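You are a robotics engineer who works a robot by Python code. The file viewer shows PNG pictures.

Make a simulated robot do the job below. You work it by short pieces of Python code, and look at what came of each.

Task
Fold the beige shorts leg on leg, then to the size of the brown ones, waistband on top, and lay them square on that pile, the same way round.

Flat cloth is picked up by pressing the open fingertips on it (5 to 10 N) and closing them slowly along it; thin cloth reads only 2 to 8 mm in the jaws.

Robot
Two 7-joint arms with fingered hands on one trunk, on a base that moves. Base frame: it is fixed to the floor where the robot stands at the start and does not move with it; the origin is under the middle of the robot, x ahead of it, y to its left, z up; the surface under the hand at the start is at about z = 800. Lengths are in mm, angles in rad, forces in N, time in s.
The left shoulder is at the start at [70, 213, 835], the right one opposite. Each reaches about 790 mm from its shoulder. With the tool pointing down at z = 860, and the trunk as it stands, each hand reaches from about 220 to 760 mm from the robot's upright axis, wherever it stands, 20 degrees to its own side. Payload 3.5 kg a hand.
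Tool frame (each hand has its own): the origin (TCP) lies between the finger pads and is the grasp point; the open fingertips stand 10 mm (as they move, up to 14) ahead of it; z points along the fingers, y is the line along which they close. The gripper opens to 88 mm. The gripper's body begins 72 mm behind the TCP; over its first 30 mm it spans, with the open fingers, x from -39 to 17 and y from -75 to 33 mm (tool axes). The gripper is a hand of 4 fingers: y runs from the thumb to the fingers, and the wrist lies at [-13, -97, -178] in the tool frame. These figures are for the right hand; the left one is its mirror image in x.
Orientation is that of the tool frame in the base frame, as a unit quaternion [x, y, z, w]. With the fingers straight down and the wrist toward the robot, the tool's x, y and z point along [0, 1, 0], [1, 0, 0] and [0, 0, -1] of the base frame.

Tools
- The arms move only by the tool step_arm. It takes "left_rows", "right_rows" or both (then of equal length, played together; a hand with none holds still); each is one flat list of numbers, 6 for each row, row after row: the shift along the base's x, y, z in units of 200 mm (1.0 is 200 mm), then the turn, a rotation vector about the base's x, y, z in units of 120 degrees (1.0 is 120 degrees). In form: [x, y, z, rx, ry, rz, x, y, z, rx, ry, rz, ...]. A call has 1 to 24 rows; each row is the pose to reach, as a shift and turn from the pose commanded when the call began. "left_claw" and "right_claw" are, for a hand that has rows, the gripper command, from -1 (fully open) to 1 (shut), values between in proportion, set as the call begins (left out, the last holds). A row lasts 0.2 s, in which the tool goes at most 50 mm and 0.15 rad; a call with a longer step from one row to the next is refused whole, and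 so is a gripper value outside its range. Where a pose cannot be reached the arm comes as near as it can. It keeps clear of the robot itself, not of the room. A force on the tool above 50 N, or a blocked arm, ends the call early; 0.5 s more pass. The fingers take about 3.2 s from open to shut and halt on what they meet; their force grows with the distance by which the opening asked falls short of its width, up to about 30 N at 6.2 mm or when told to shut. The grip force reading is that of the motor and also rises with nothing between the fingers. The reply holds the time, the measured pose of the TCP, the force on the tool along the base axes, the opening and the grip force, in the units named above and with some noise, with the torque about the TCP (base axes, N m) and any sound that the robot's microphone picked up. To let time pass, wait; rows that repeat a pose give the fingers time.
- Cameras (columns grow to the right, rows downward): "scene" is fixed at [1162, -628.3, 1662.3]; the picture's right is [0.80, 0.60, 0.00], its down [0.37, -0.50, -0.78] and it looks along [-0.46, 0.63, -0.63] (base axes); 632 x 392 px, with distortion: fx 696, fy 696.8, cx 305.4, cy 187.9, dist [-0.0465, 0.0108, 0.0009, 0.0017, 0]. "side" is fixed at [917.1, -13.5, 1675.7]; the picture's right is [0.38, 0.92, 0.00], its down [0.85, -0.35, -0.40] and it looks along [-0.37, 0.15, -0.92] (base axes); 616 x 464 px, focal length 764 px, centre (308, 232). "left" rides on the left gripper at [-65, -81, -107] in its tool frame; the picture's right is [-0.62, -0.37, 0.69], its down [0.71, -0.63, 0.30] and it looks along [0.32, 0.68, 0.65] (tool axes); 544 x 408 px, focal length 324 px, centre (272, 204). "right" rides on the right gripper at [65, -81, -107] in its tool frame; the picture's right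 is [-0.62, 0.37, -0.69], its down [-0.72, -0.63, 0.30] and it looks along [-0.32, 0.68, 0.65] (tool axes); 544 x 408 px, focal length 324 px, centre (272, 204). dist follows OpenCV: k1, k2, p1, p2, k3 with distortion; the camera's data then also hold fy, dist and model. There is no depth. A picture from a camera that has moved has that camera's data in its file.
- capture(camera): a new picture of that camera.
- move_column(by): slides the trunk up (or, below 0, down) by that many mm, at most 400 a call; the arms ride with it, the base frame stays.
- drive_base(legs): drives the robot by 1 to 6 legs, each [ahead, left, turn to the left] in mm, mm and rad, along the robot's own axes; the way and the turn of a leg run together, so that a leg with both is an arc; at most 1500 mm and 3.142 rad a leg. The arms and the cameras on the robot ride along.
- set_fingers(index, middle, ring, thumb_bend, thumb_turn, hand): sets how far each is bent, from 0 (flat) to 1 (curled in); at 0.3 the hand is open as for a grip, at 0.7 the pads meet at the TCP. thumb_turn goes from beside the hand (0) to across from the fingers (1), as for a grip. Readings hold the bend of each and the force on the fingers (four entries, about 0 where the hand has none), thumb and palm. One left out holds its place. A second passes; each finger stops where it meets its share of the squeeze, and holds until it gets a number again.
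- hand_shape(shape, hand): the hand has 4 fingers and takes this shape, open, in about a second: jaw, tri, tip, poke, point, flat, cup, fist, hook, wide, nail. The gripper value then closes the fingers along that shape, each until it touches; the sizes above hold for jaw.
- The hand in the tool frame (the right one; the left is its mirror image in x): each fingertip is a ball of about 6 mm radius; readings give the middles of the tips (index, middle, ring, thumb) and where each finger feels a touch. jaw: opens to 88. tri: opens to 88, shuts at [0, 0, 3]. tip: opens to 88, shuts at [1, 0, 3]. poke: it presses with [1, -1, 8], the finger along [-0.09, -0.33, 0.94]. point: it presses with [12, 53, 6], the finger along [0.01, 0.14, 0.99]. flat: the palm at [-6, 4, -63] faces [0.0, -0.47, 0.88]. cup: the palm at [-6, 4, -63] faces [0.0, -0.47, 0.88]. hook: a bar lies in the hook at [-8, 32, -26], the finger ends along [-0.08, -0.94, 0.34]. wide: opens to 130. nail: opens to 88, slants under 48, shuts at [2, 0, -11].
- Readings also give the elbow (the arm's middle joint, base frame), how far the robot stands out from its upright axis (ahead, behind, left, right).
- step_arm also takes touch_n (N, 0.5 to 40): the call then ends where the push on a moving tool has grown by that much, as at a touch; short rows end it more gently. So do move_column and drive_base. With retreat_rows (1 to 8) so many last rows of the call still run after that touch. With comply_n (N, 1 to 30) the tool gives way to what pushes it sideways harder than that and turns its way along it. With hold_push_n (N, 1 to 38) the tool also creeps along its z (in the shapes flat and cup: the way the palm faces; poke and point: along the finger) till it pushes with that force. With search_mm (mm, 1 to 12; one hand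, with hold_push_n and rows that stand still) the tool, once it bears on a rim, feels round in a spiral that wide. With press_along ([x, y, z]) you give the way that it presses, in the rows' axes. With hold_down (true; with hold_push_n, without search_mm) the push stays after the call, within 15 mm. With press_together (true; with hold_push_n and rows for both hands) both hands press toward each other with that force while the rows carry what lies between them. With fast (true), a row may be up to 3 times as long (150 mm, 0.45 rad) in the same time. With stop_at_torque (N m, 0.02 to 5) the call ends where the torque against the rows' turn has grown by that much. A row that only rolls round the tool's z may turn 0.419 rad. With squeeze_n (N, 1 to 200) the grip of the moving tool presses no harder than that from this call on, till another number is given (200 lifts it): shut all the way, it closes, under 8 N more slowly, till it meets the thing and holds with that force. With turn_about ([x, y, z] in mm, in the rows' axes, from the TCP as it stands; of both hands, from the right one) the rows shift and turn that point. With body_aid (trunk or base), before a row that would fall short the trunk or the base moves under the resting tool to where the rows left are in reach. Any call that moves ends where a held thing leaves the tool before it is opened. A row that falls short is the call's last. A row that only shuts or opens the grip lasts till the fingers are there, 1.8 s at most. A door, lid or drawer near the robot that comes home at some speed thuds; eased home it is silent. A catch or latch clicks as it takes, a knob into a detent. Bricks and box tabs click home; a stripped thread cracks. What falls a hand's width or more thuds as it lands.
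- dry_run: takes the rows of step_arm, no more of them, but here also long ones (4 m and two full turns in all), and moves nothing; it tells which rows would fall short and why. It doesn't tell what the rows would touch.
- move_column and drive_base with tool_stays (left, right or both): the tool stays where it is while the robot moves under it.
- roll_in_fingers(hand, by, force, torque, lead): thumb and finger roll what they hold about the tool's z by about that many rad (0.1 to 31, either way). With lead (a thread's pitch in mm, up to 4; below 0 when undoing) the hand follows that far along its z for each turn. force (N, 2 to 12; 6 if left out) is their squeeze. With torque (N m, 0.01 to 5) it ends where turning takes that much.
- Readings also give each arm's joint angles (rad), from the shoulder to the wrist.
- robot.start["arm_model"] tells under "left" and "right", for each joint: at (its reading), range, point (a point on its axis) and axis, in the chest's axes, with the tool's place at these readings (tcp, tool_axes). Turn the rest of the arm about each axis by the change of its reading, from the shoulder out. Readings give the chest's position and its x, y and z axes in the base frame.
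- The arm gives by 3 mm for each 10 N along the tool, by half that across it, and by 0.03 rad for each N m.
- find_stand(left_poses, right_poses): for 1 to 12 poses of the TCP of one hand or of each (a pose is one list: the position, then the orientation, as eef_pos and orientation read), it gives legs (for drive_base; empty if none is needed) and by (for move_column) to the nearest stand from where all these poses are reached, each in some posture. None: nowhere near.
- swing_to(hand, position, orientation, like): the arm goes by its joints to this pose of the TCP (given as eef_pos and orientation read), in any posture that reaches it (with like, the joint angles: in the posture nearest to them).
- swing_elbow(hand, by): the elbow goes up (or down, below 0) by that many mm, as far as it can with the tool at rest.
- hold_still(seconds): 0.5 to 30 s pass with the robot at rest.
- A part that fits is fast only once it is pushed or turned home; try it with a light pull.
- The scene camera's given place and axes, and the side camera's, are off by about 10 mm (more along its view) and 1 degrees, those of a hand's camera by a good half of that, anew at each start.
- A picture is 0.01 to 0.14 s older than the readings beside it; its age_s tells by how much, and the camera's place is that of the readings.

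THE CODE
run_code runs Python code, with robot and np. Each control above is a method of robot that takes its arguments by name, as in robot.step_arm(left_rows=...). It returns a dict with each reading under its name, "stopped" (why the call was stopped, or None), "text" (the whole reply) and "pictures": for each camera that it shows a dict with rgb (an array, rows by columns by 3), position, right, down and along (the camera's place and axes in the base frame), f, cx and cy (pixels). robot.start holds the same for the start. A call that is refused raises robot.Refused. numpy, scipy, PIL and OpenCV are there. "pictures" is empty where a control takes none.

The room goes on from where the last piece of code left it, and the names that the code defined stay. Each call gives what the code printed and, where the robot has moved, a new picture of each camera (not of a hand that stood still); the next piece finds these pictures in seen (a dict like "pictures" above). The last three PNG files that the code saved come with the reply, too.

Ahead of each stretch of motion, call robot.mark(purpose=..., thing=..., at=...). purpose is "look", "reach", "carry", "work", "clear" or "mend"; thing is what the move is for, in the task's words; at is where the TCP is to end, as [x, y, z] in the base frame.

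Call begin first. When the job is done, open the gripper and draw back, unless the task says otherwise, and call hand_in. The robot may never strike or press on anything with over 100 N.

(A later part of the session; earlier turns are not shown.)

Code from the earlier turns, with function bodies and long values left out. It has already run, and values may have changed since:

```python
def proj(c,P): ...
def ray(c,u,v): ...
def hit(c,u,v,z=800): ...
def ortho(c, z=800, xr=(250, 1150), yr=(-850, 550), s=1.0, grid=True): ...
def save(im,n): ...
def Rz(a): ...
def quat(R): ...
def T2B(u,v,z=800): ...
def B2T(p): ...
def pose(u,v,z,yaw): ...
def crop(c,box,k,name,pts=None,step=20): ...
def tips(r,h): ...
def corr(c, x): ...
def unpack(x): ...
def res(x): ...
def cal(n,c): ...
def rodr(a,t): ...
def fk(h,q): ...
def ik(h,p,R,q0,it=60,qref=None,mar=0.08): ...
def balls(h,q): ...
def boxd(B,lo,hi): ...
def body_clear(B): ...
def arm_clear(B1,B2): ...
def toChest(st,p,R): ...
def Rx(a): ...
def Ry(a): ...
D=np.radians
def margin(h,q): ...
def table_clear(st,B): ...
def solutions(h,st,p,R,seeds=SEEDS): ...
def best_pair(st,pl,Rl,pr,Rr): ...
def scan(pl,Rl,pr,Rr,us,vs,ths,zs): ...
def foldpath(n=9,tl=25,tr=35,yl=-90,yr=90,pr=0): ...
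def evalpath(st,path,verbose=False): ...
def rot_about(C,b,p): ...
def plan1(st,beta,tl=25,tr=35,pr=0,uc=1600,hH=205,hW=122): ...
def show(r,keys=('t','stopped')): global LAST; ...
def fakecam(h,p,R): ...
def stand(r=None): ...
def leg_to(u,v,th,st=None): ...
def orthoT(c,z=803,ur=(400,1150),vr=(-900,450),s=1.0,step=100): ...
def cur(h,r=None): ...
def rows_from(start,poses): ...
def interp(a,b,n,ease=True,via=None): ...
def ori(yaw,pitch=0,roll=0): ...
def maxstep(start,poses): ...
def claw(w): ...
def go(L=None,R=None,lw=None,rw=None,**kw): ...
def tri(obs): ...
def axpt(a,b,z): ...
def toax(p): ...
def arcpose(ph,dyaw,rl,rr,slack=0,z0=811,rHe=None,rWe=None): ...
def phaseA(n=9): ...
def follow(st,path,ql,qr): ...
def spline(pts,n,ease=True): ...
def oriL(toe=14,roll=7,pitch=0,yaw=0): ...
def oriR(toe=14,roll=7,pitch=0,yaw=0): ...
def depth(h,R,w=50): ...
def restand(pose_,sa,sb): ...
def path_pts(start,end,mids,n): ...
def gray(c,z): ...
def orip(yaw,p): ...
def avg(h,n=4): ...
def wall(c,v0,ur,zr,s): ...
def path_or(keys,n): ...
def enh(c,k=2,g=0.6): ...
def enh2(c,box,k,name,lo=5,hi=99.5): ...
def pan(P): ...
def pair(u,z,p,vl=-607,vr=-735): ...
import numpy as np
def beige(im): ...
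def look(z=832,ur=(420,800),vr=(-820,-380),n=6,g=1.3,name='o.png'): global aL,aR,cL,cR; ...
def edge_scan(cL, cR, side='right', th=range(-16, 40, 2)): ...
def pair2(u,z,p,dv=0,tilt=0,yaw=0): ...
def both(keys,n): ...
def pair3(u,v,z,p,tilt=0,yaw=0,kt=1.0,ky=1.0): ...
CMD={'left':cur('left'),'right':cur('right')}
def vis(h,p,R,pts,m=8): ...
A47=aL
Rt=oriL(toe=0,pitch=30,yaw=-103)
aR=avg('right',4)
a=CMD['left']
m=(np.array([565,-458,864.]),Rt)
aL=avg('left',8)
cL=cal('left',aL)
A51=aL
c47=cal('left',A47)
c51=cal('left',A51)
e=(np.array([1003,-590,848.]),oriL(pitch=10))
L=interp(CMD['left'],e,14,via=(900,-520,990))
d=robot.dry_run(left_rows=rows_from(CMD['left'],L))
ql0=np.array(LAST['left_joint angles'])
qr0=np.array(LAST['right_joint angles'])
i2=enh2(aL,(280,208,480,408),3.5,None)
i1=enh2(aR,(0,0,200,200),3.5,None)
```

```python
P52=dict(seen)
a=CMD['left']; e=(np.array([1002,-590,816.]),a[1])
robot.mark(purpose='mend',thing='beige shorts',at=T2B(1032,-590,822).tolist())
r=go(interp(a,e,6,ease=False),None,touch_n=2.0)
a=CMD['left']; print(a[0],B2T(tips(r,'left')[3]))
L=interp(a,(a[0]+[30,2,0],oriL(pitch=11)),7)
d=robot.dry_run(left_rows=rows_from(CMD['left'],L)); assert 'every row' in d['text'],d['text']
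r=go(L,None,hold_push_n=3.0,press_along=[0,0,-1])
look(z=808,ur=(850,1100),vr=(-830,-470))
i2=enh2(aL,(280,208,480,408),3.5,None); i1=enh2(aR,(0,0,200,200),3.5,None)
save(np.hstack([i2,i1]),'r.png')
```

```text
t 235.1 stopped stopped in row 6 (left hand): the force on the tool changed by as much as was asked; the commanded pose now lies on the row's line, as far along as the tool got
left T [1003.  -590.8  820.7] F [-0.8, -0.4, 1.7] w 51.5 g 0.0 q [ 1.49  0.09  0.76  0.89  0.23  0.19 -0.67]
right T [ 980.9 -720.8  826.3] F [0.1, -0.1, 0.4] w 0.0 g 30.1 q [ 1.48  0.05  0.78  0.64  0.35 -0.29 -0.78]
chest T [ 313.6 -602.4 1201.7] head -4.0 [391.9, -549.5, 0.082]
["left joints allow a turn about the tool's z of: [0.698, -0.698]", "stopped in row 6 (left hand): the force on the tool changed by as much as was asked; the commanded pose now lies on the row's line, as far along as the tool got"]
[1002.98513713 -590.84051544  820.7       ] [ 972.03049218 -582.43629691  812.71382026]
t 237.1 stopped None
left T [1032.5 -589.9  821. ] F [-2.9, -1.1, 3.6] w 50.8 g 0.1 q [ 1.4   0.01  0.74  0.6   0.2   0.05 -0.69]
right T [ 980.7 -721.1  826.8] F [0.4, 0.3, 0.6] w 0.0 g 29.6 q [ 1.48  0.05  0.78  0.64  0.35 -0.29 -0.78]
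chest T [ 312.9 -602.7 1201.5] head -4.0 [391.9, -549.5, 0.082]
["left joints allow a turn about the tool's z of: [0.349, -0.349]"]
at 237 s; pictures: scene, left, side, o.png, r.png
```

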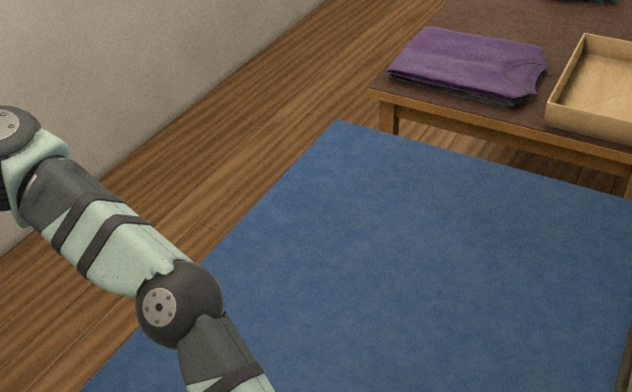

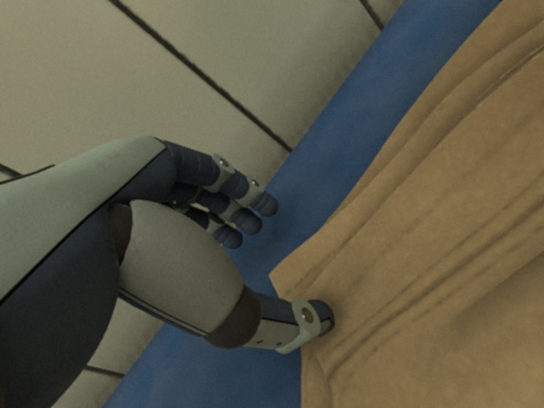

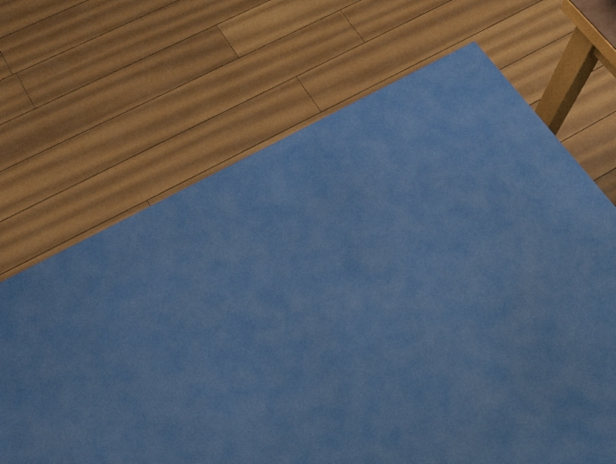

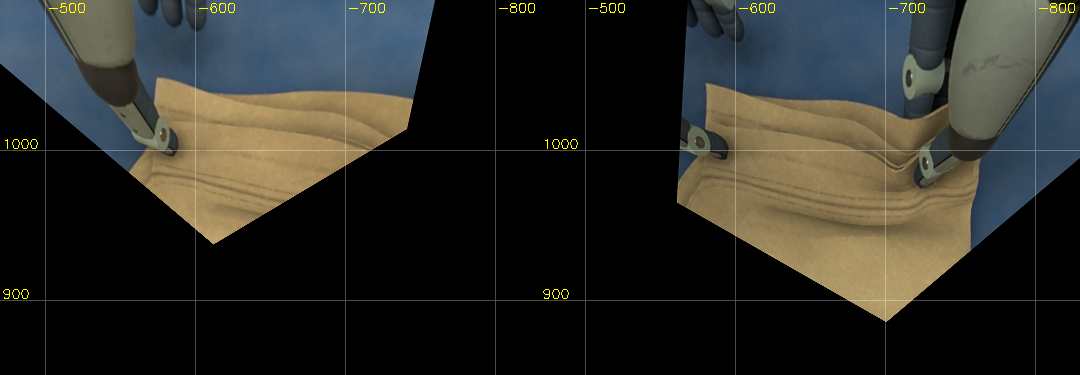

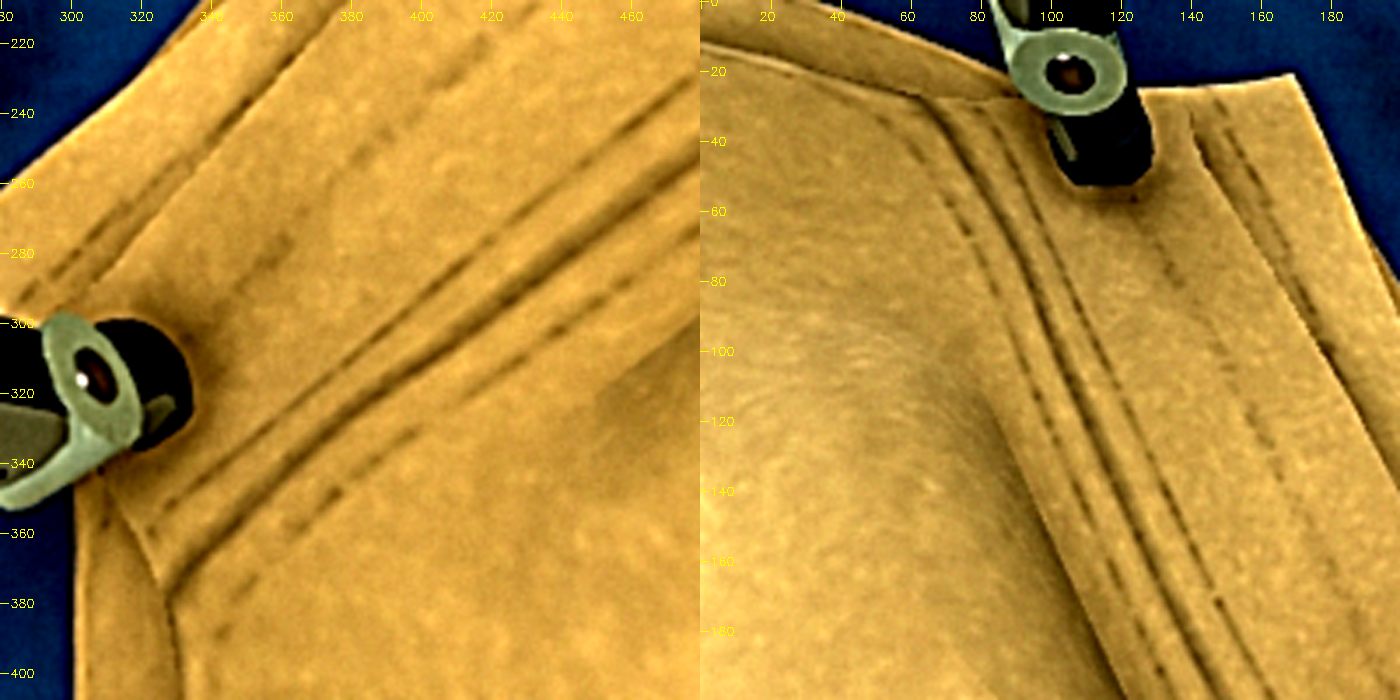

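```python
P53=dict(seen)
st=stand(); ql0=np.array(LAST['left_joint angles']); qr0=np.array(LAST['right_joint angles'])
for zc in(1140,1115,1090):
    follow((st[0],st[1],st[2],zc),[((np.array([1030,-592,811.]),oriL(pitch=p)),CMD['right']) for p in(2,0,-2)],ql0,qr0)
robot.mark(purpose='mend',thing='beige shorts',at=T2B(1030,-592,812).tolist())
r=robot.move_column(by=-85,tool_stays='both'); show(r)
CMD={'left':cur('left'),'right':cur('right')}
print([B2T(t).round(1) for t in tips(LAST,'left')])
```

```text
0 0 [119. 138.  80. 102.  27.] [ 1.5  -0.04  0.76  0.5   0.38 -0.23 -0.67] [ 1.64  0.12  0.81  0.82  0.42 -0.27 -0.75]
0 0 [113. 138.  83. 102.  28.] [ 1.46 -0.1   0.7   0.37  0.38 -0.34 -0.64] [ 1.64  0.12  0.81  0.82  0.42 -0.27 -0.75]
0 0 [108. 138.  85. 102.  29.] [ 1.43 -0.15  0.43  0.25  0.24 -0.51 -0.38] [ 1.64  0.12  0.81  0.82  0.42 -0.27 -0.75]
0 0 [124. 139.  80. 102.  27.] [ 1.58 -0.01  0.78  0.61  0.41 -0.2  -0.65] [ 1.7   0.13  0.82  0.87  0.46 -0.28 -0.74]
0 0 [120. 139.  83. 102.  28.] [ 1.55 -0.04  0.76  0.51  0.43 -0.29 -0.66] [ 1.7   0.13  0.82  0.87  0.46 -0.28 -0.74]
0 0 [114. 139.  84. 102.  29.] [ 1.52 -0.1   0.69  0.37  0.42 -0.42 -0.62] [ 1.7   0.13  0.82  0.87  0.46 -0.28 -0.74]
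0 0 [127. 139.  80. 102.  27.] [ 1.65  0.02  0.79  0.68  0.44 -0.2  -0.64] [ 1.76  0.15  0.83  0.91  0.49 -0.3  -0.73]
0 0 [124. 139.  83. 102.  28.] [ 1.63 -0.02  0.78  0.59  0.47 -0.28 -0.65] [ 1.76  0.15  0.83  0.91  0.49 -0.3  -0.73]
0 0 [119. 139.  84. 102.  29.] [ 1.6  -0.06  0.75  0.48  0.48 -0.38 -0.64] [ 1.76  0.15  0.83  0.91  0.49 -0.3  -0.73]
t 239.0 stopped None
left T [1032.4 -589.4  821.3] F [-0.9, -1.0, 1.4] w 50.0 g 0.0 q [ 1.66  0.12  0.8   0.94  0.33  0.11 -0.66]
right T [ 980.8 -721.3  827.8] F [0.5, 0.4, 0.4] w 0.0 g 29.7 q [ 1.72  0.14  0.81  0.9   0.45 -0.28 -0.73]
chest T [ 313.3 -602.6 1114.8] head -4.0 [391.9, -549.5, 0.082]
[array([1062.2, -602.9,  825.6]), array([1065.5, -588.1,  824.5]), array([1069.5, -575.2,  825.9]), array([1002.9, -582.2,  812.6])]
at 239 s; pictures: scene, side
```

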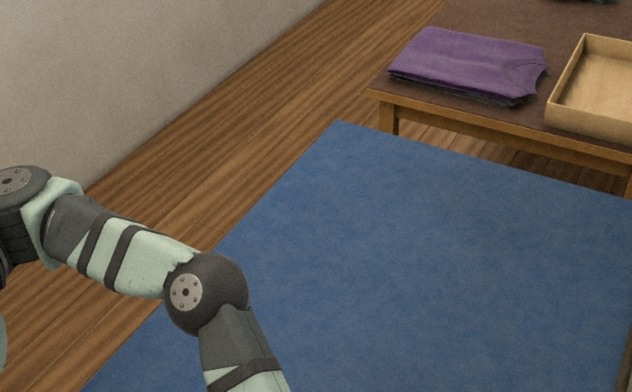

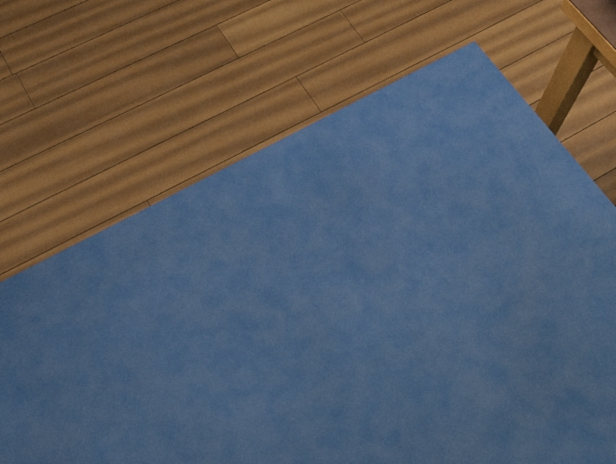

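```python
Rp=oriL(pitch=-2); off=depth('left',Rp,46); print(off)
tcp=np.array([1003,-583,812.0])-off[3]; print(tcp)
L=interp(CMD['left'],(tcp,Rp),4)
d=robot.dry_run(left_rows=rows_from(CMD['left'],L)); assert 'every row' in d['text'],d['text']
r=go(L,None,lw=46,hold_push_n=8.0,press_along=[0,0,-1])
print([B2T(t).round(1) for t in tips(LAST,'left')],LAST['left_finger forces'])
aL=avg('left',4); aR=avg('right',4)
i2=enh2(aL,(200,150,400,350),3.5,None); i1=enh2(aR,(40,0,240,200),3.5,None)
save(np.hstack([i2,i1]),'r.png')
```

```text
[[ 26.9 -12.   -2.7]
 [ 30.3   1.7  -4. ]
 [ 33.6  15.2  -3. ]
 [-28.2   6.6  -2.5]]
[1031.2 -589.6  814.5]
t 240.5 stopped None
left T [1033.6 -589.7  814.1] F [0.4, -0.2, 5.9] w 46.1 g 0.0 q [ 1.55 -0.07  0.74  0.43  0.46 -0.38 -0.65]
right T [ 980.6 -721.3  827.3] F [0.3, 0.1, 0.4] w 0.0 g 30.2 q [ 1.72  0.14  0.81  0.9   0.45 -0.28 -0.73]
chest T [ 313.  -602.7 1114.9] head -4.0 [391.9, -549.5, 0.082]
["left joints allow a turn about the tool's z of: [0.175, -0.175]"]
[array([1059.5, -601. ,  811.5]), array([1064.3, -588. ,  810.1]), array([1067.4, -574.5,  811.1]), array([1004.5, -582.6,  811.4])] [0.0, 0.1, 0.0, 0.0, 0.0, 0.0]
at 241 s; pictures: scene, left, side, r.png
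```

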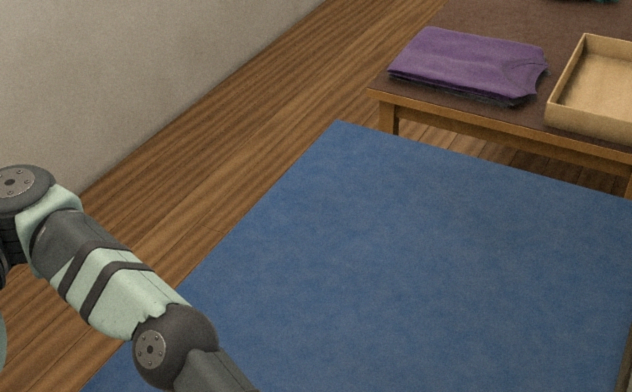

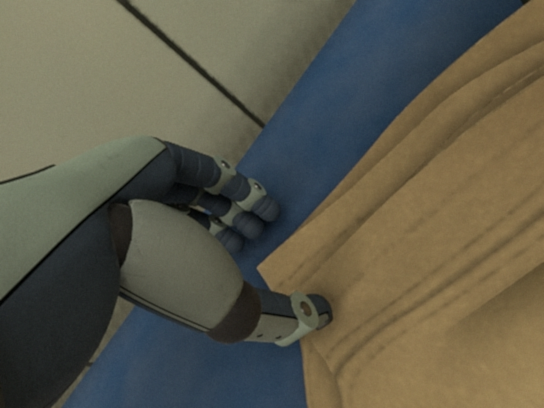

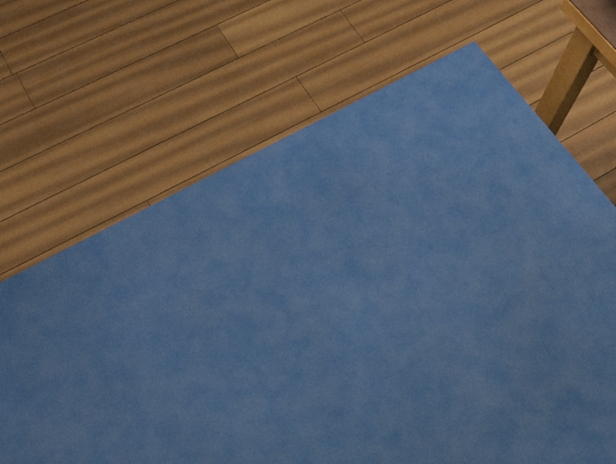

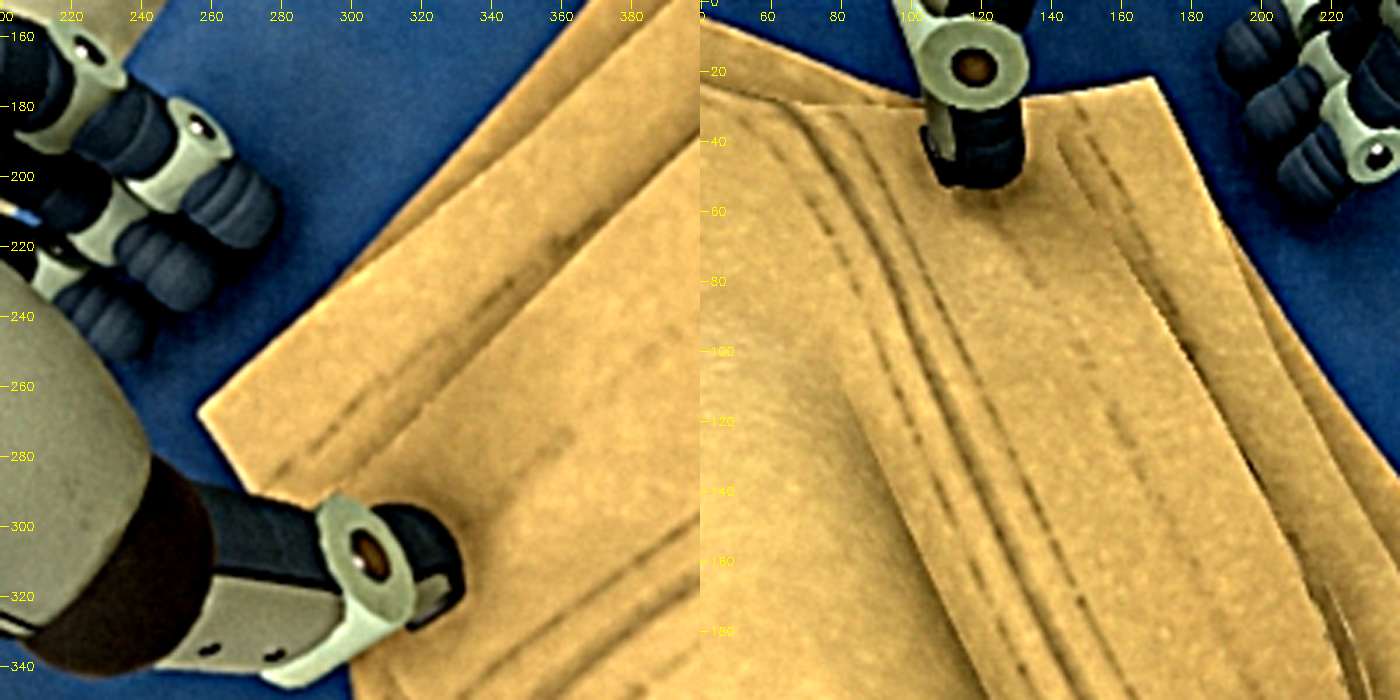

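```python
a=CMD['left']
r=go([(a[0]+[-1,0,-0.5],a[1]),(a[0]+[-1,0,-1.0],a[1]),(a[0]+[-1,0,-1.0],a[1])],None,hold_push_n=10.0,press_along=[0,0,-1])
print([B2T(t).round(1) for t in tips(LAST,'left')])
a=CMD['left']
L=interp(a,(a[0]+[-6,-1,0],a[1]),9,ease=False)
r=go(L,None,lw=0,hold_push_n=9.0,press_along=[0,0,-1])
print([B2T(t).round(1) for t in tips(LAST,'left')],LAST['left_bend'])
aL=avg('left',4); aR=avg('right',4)
i2=enh2(aL,(200,150,400,350),3.5,None); i1=enh2(aR,(40,0,240,200),3.5,None)
save(np.hstack([i2,i1]),'r.png')
```

```text
t 241.5 stopped None
left T [1033.  -589.7  813.3] F [0.2, -0.9, 9.1] w 45.4 g 0.1 q [ 1.55 -0.07  0.74  0.44  0.46 -0.37 -0.65]
right T [ 980.3 -721.6  827.3] F [0.3, 0.3, 0.4] w 0.0 g 29.9 q [ 1.72  0.14  0.81  0.9   0.45 -0.28 -0.73]
chest T [ 312.5 -602.8 1115.1] head -4.0 [391.9, -549.5, 0.082]
["left joints allow a turn about the tool's z of: [0.175, -0.175]"]
[array([1059. , -600.9,  810.7]), array([1063.6, -587.9,  809.3]), array([1066.8, -574.4,  810.3]), array([1003.3, -582.5,  811.3])]
t 245.8 stopped None
left T [1027.5 -590.1  813.1] F [0.5, 0.1, 9.4] w 0.0 g 30.3 q [ 1.59 -0.02  0.78  0.56  0.46 -0.29 -0.65]
right T [ 980.1 -720.9  827.5] F [0.5, 0.2, 0.5] w 0.0 g 29.7 q [ 1.72  0.14  0.81  0.9   0.45 -0.28 -0.73]
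chest T [ 312.6 -602.4 1115.1] head -4.0 [391.9, -549.5, 0.082]
["left joints allow a turn about the tool's z of: [0.349, -0.349]"]
[array([1025.1, -594.5,  811.2]), array([1025.8, -580. ,  810.1]), array([1032.3, -567.6,  809.4]), array([1012.7, -588.3,  811.7])] [0.72, 0.73, 0.72, 0.6, 1.0]
at 246 s; pictures: scene, left, side, r.png
```

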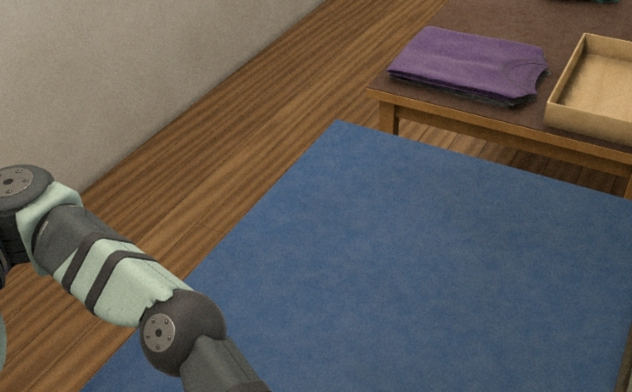

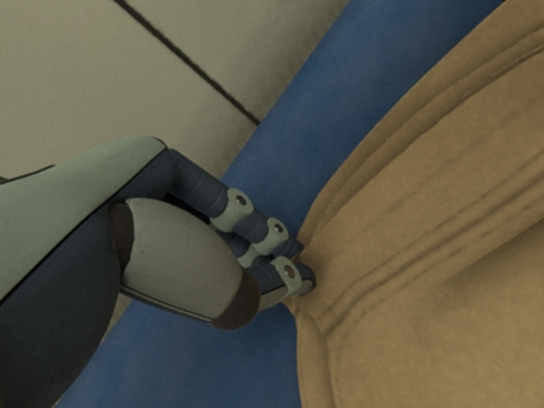

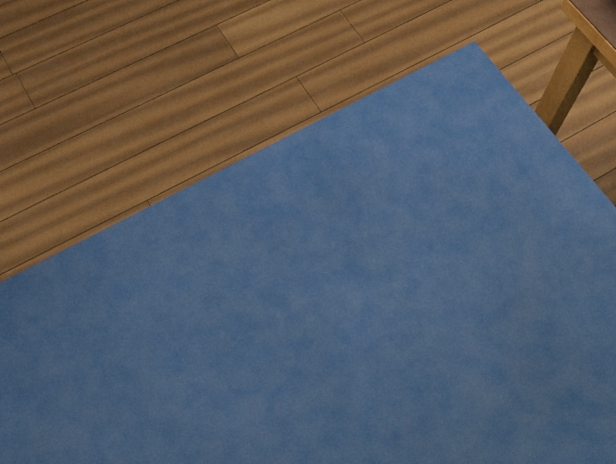

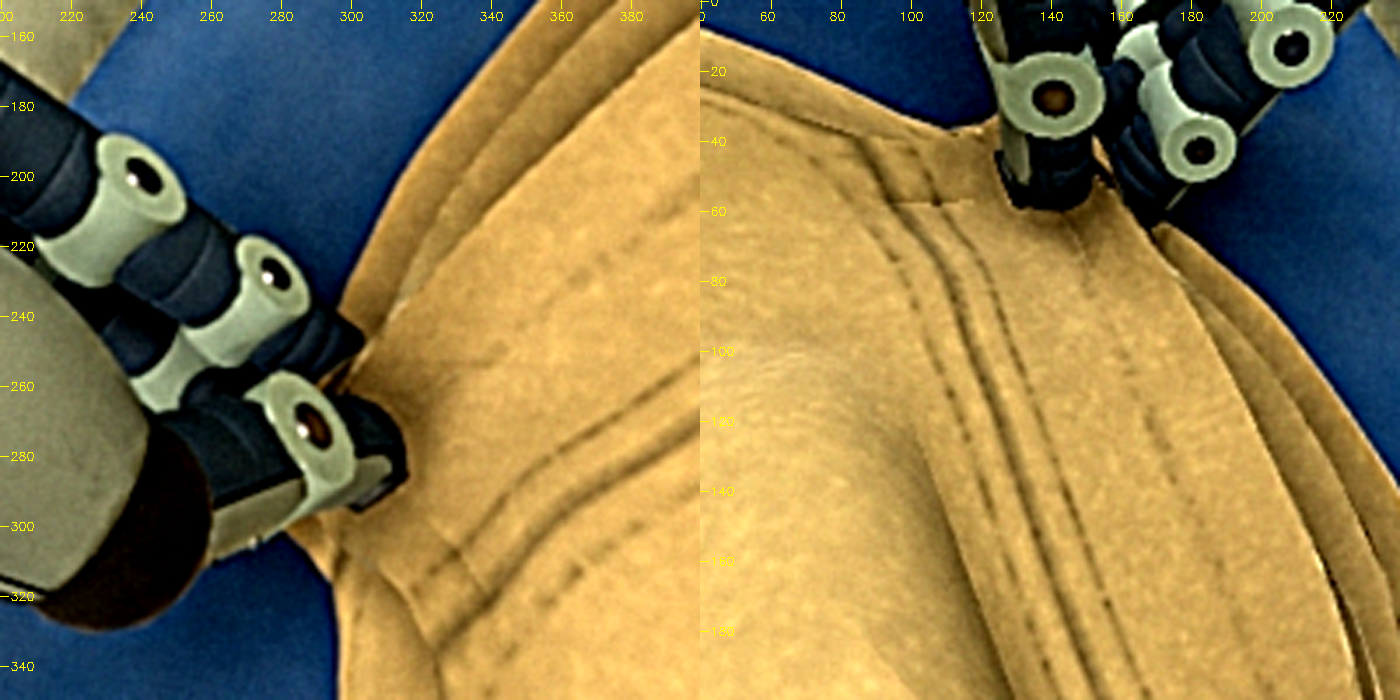

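```python
CMD={'left':cur('left'),'right':cur('right')}
eL=(np.array([962,-591,897.]),oriL(pitch=-8)); eR=(np.array([950,-721,892.]),oriR(pitch=-8))
L=interp(CMD['left'],eL,6,via=(1008,-590,858)); R=interp(CMD['right'],eR,6,via=(978,-721,858))
d=robot.dry_run(left_rows=rows_from(CMD['left'],L),right_rows=rows_from(CMD['right'],R)); assert 'every row' in d['text'],d['text']
robot.mark(purpose='work',thing='beige shorts',at=T2B(*L[-1][0]).tolist())
r=go(L,R)
aL=avg('left',4); aR=avg('right',4)
i2=enh2(aL,(200,150,400,350),3.5,None); i1=enh2(aR,(0,0,200,200),3.5,None)
save(np.hstack([i2,i1]),'r.png')
```

```text
t 248.6 stopped None
left T [ 958.3 -590.4  891.8] F [0.0, -0.1, -0.2] w 0.0 g 29.9 q [ 1.92  0.18  0.89  1.16  0.65 -0.2  -0.53]
right T [ 950.1 -721.2  891.6] F [-0.3, 0.1, -0.8] w 0.0 g 30.0 q [ 1.92  0.22  0.84  1.14  0.56 -0.29 -0.66]
chest T [ 313.6 -602.5 1114.9] head -4.0 [391.9, -549.5, 0.082]
["left joints allow a turn about the tool's z of: [1.047, -0.873]", "right joints allow a turn about the tool's z of: [0.873, -0.873]"]
at 249 s; pictures: scene, right, left, side, r.png
```

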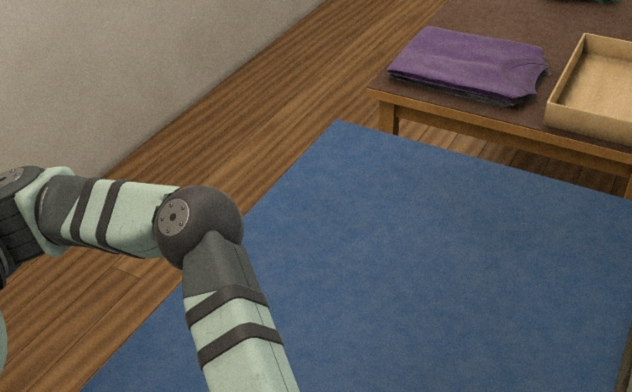

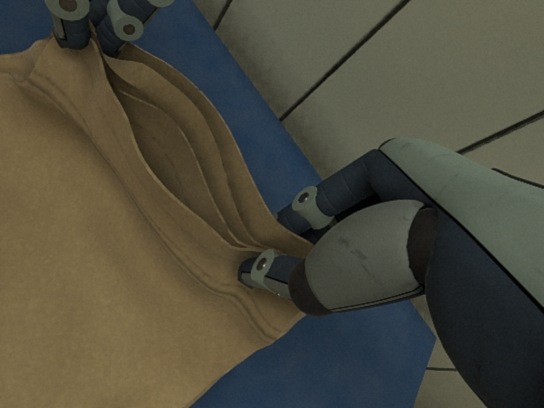

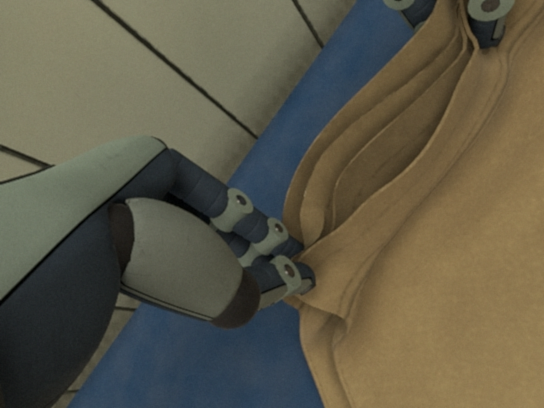

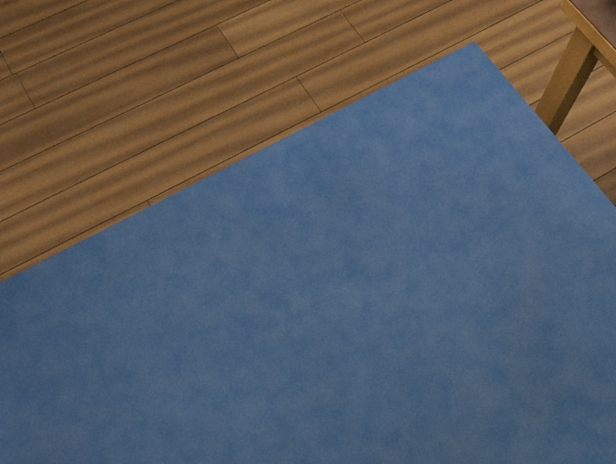

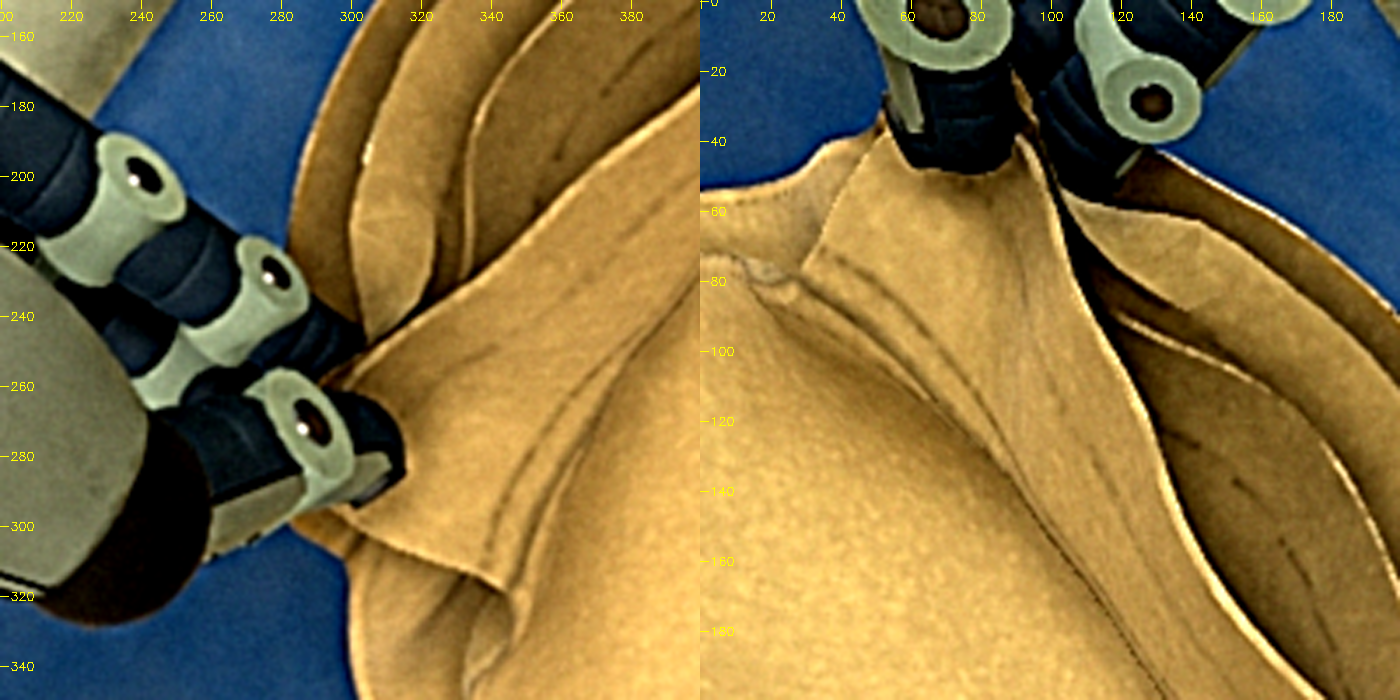

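```python
P54=dict(seen)
CMD={'left':cur('left'),'right':cur('right')}
eL=(np.array([866,-587,992.]),oriL(pitch=-22)); eR=(np.array([866,-730,985.]),oriR(pitch=-22))
L=interp(CMD['left'],eL,8,via=(920,-589,955)); R=interp(CMD['right'],eR,8,via=(917,-725,950))
d=robot.dry_run(left_rows=rows_from(CMD['left'],L),right_rows=rows_from(CMD['right'],R)); assert 'every row' in d['text'],d['text']
robot.mark(purpose='work',thing='beige shorts',at=T2B(*L[-1][0]).tolist())
r=go(L,R)
look(z=835,ur=(600,980),vr=(-850,-410))
```

```text
t 250.9 stopped None
left T [ 866.  -586.9  992.5] F [-0.2, -1.4, -0.2] w 0.0 g 29.9 q [ 2.17  0.26  1.    1.37  0.93 -0.49 -0.42]
right T [ 866.2 -730.2  984.9] F [-0.1, 1.0, -0.9] w 0.0 g 29.8 q [ 2.17  0.31  0.91  1.33  0.84 -0.58 -0.61]
chest T [ 313.3 -602.6 1116.6] head -4.0 [391.9, -549.5, 0.082]
["left joints allow a turn about the tool's z of: [1.396, -0.873]", "right joints allow a turn about the tool's z of: [1.047, -1.222]"]
at 251 s; pictures: scene, right, left, side, o.png
```

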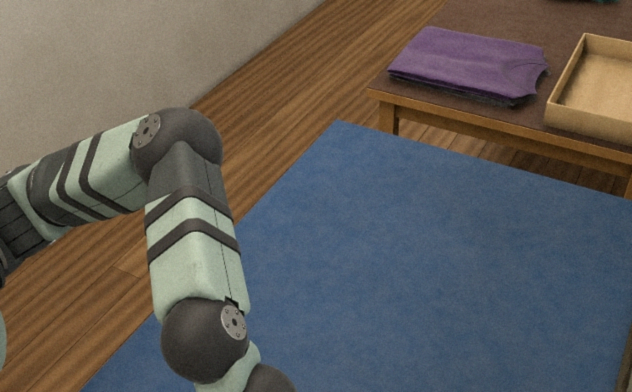

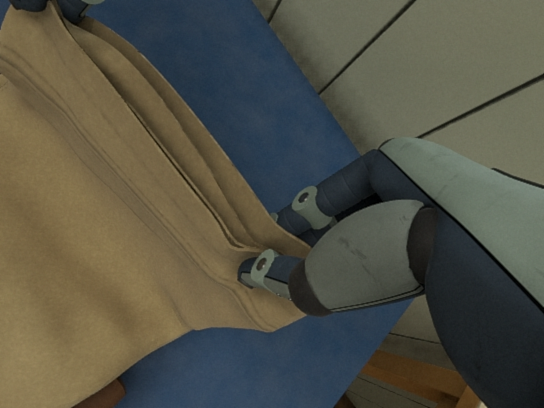

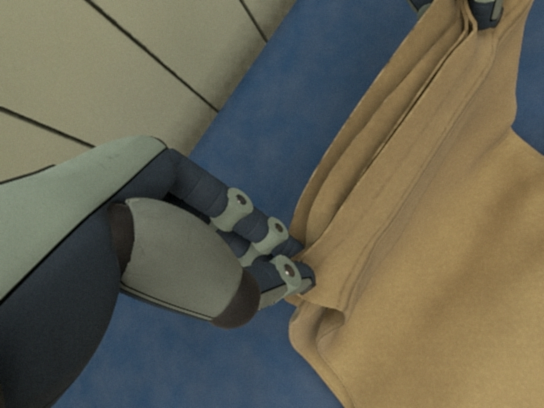

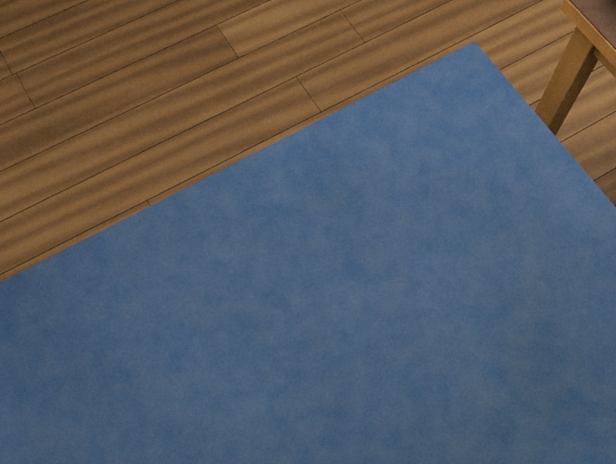

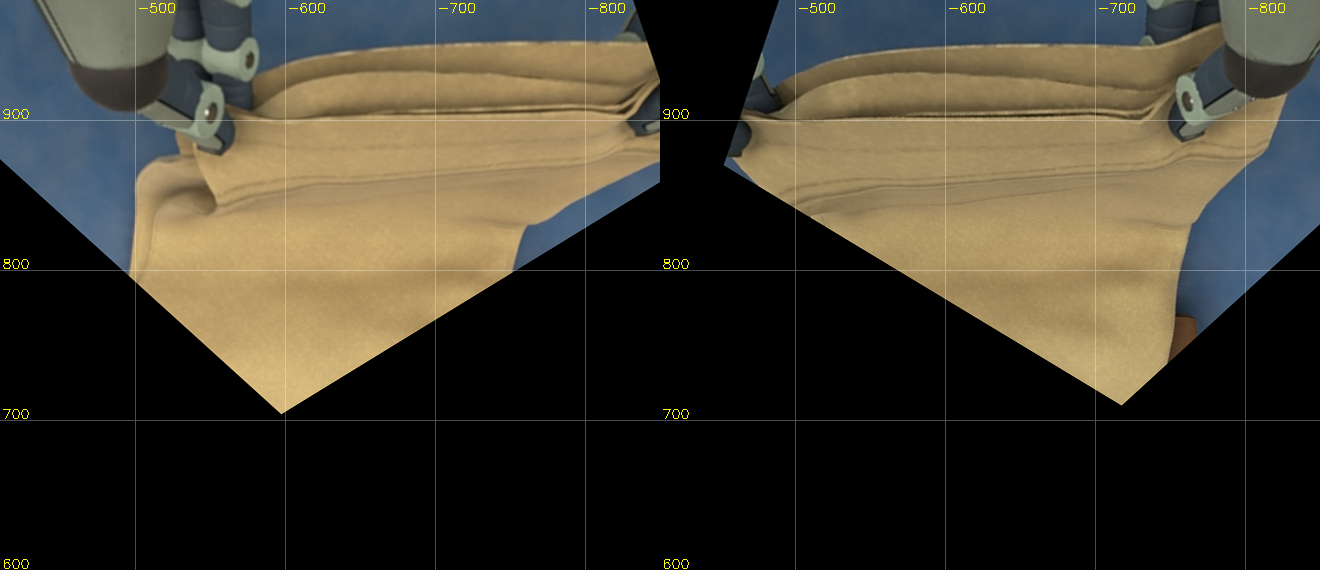

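```python
P55=dict(seen)
leg=leg_to(90,-676,D(1.5)); print(leg)
robot.mark(purpose='work',thing='beige shorts',at=T2B(641,-607,992).tolist())
r=robot.drive_base(legs=[leg]); show(r)
CMD={'left':cur('left'),'right':cur('right')}
look(z=835,ur=(440,820),vr=(-850,-410))
```

```text
[-219.718760313283, -78.15657593262114, 0.09545252567881418]
t 253.8 stopped None
left T [ 639.9 -610.5  992. ] F [0.0, -0.8, -0.4] w 0.0 g 30.5 q [ 2.17  0.26  1.    1.37  0.93 -0.49 -0.42]
right T [ 653.6 -753.   984.6] F [-0.1, 0.8, -0.4] w 0.0 g 29.6 q [ 2.17  0.31  0.91  1.33  0.84 -0.58 -0.61]
chest T [  91.  -677.9 1116.6] head 1.4 [184.9, -657.5, 0.172]
at 254 s; pictures: scene, right, left, side, o.png
```

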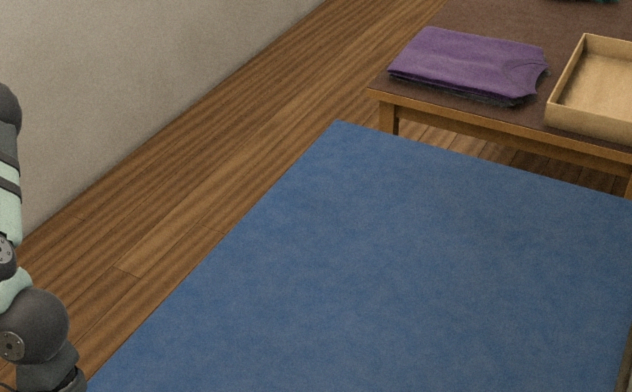

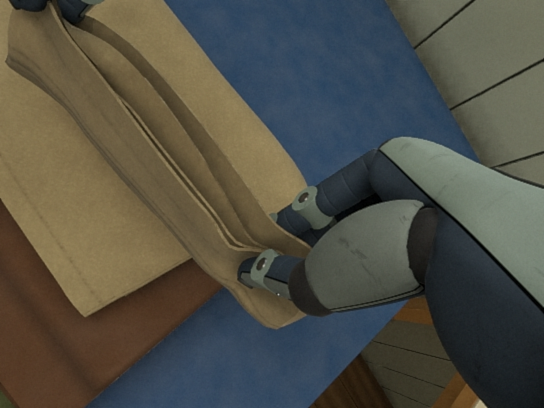

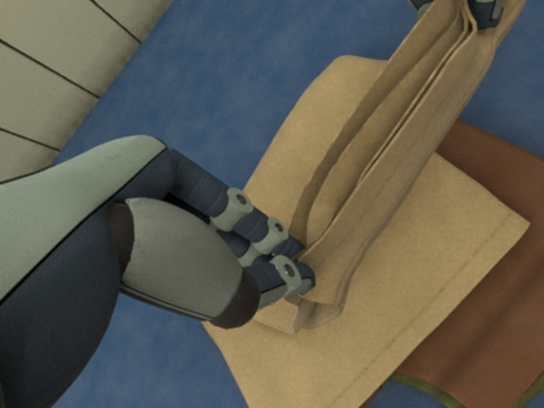

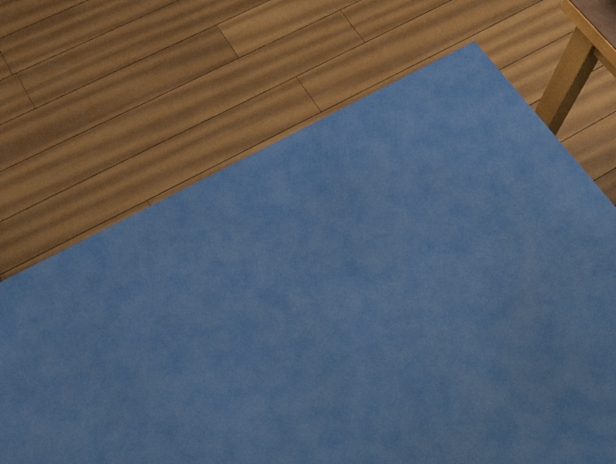

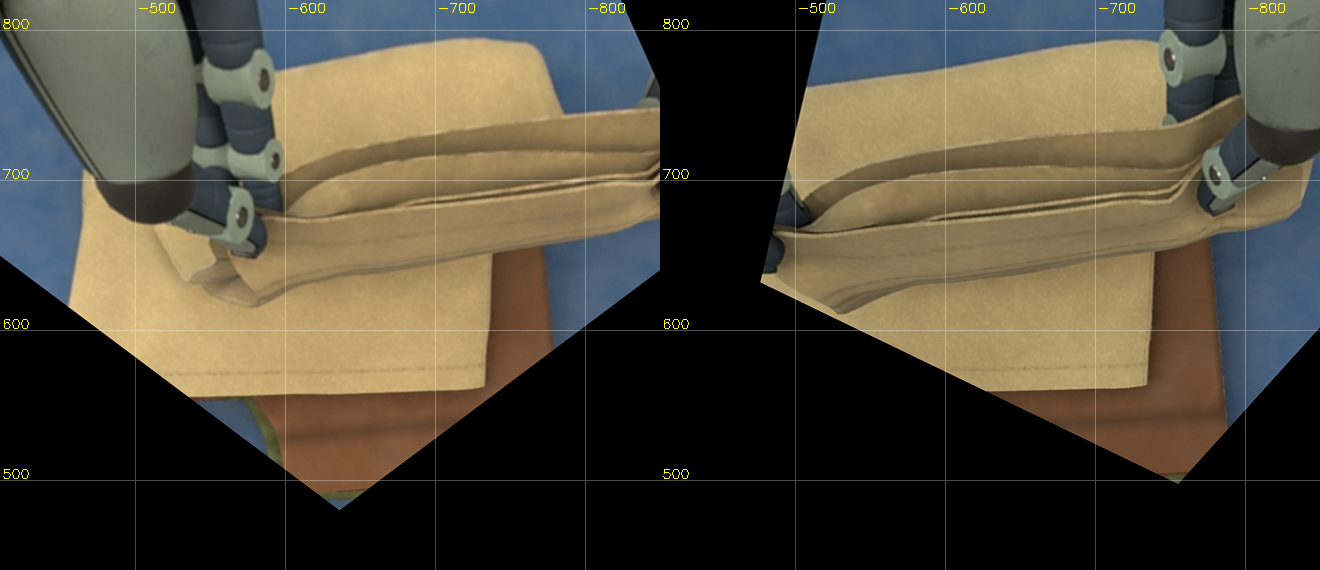

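```python
P56=dict(seen)
eL=(np.array([521,-618,860.]),oriL(pitch=10,yaw=6)); eR=(np.array([542,-759,858.]),oriR(pitch=10,yaw=6))
L=interp(CMD['left'],eL,10,via=(572,-616,925)); R=interp(CMD['right'],eR,10,via=(590,-757,920))
d=robot.dry_run(left_rows=rows_from(CMD['left'],L),right_rows=rows_from(CMD['right'],R)); assert 'every row' in d['text'],d['text']
robot.mark(purpose='work',thing='beige shorts',at=T2B(*L[-1][0]).tolist())
r=go(L,R)
look(z=840,ur=(440,820),vr=(-850,-410))
```

```text
t 256.7 stopped None
left T [ 520.8 -618.   860.6] F [0.1, -1.3, 0.4] w 0.0 g 30.1 q [2.03 0.22 0.9  2.32 1.   0.85 0.27]
right T [ 541.8 -759.4  857.7] F [0.4, 1.0, 0.2] w 0.0 g 29.9 q [ 1.99  0.66  0.81  2.31  0.48  0.78 -0.61]
chest T [  89.9 -678.3 1116.6] head 1.4 [184.9, -657.5, 0.172]
["left joints allow a turn about the tool's z of: [0.0, -3.665]", "right joints allow a turn about the tool's z of: [0.0, -3.142]"]
at 257 s; pictures: scene, right, left, side, o.png
```

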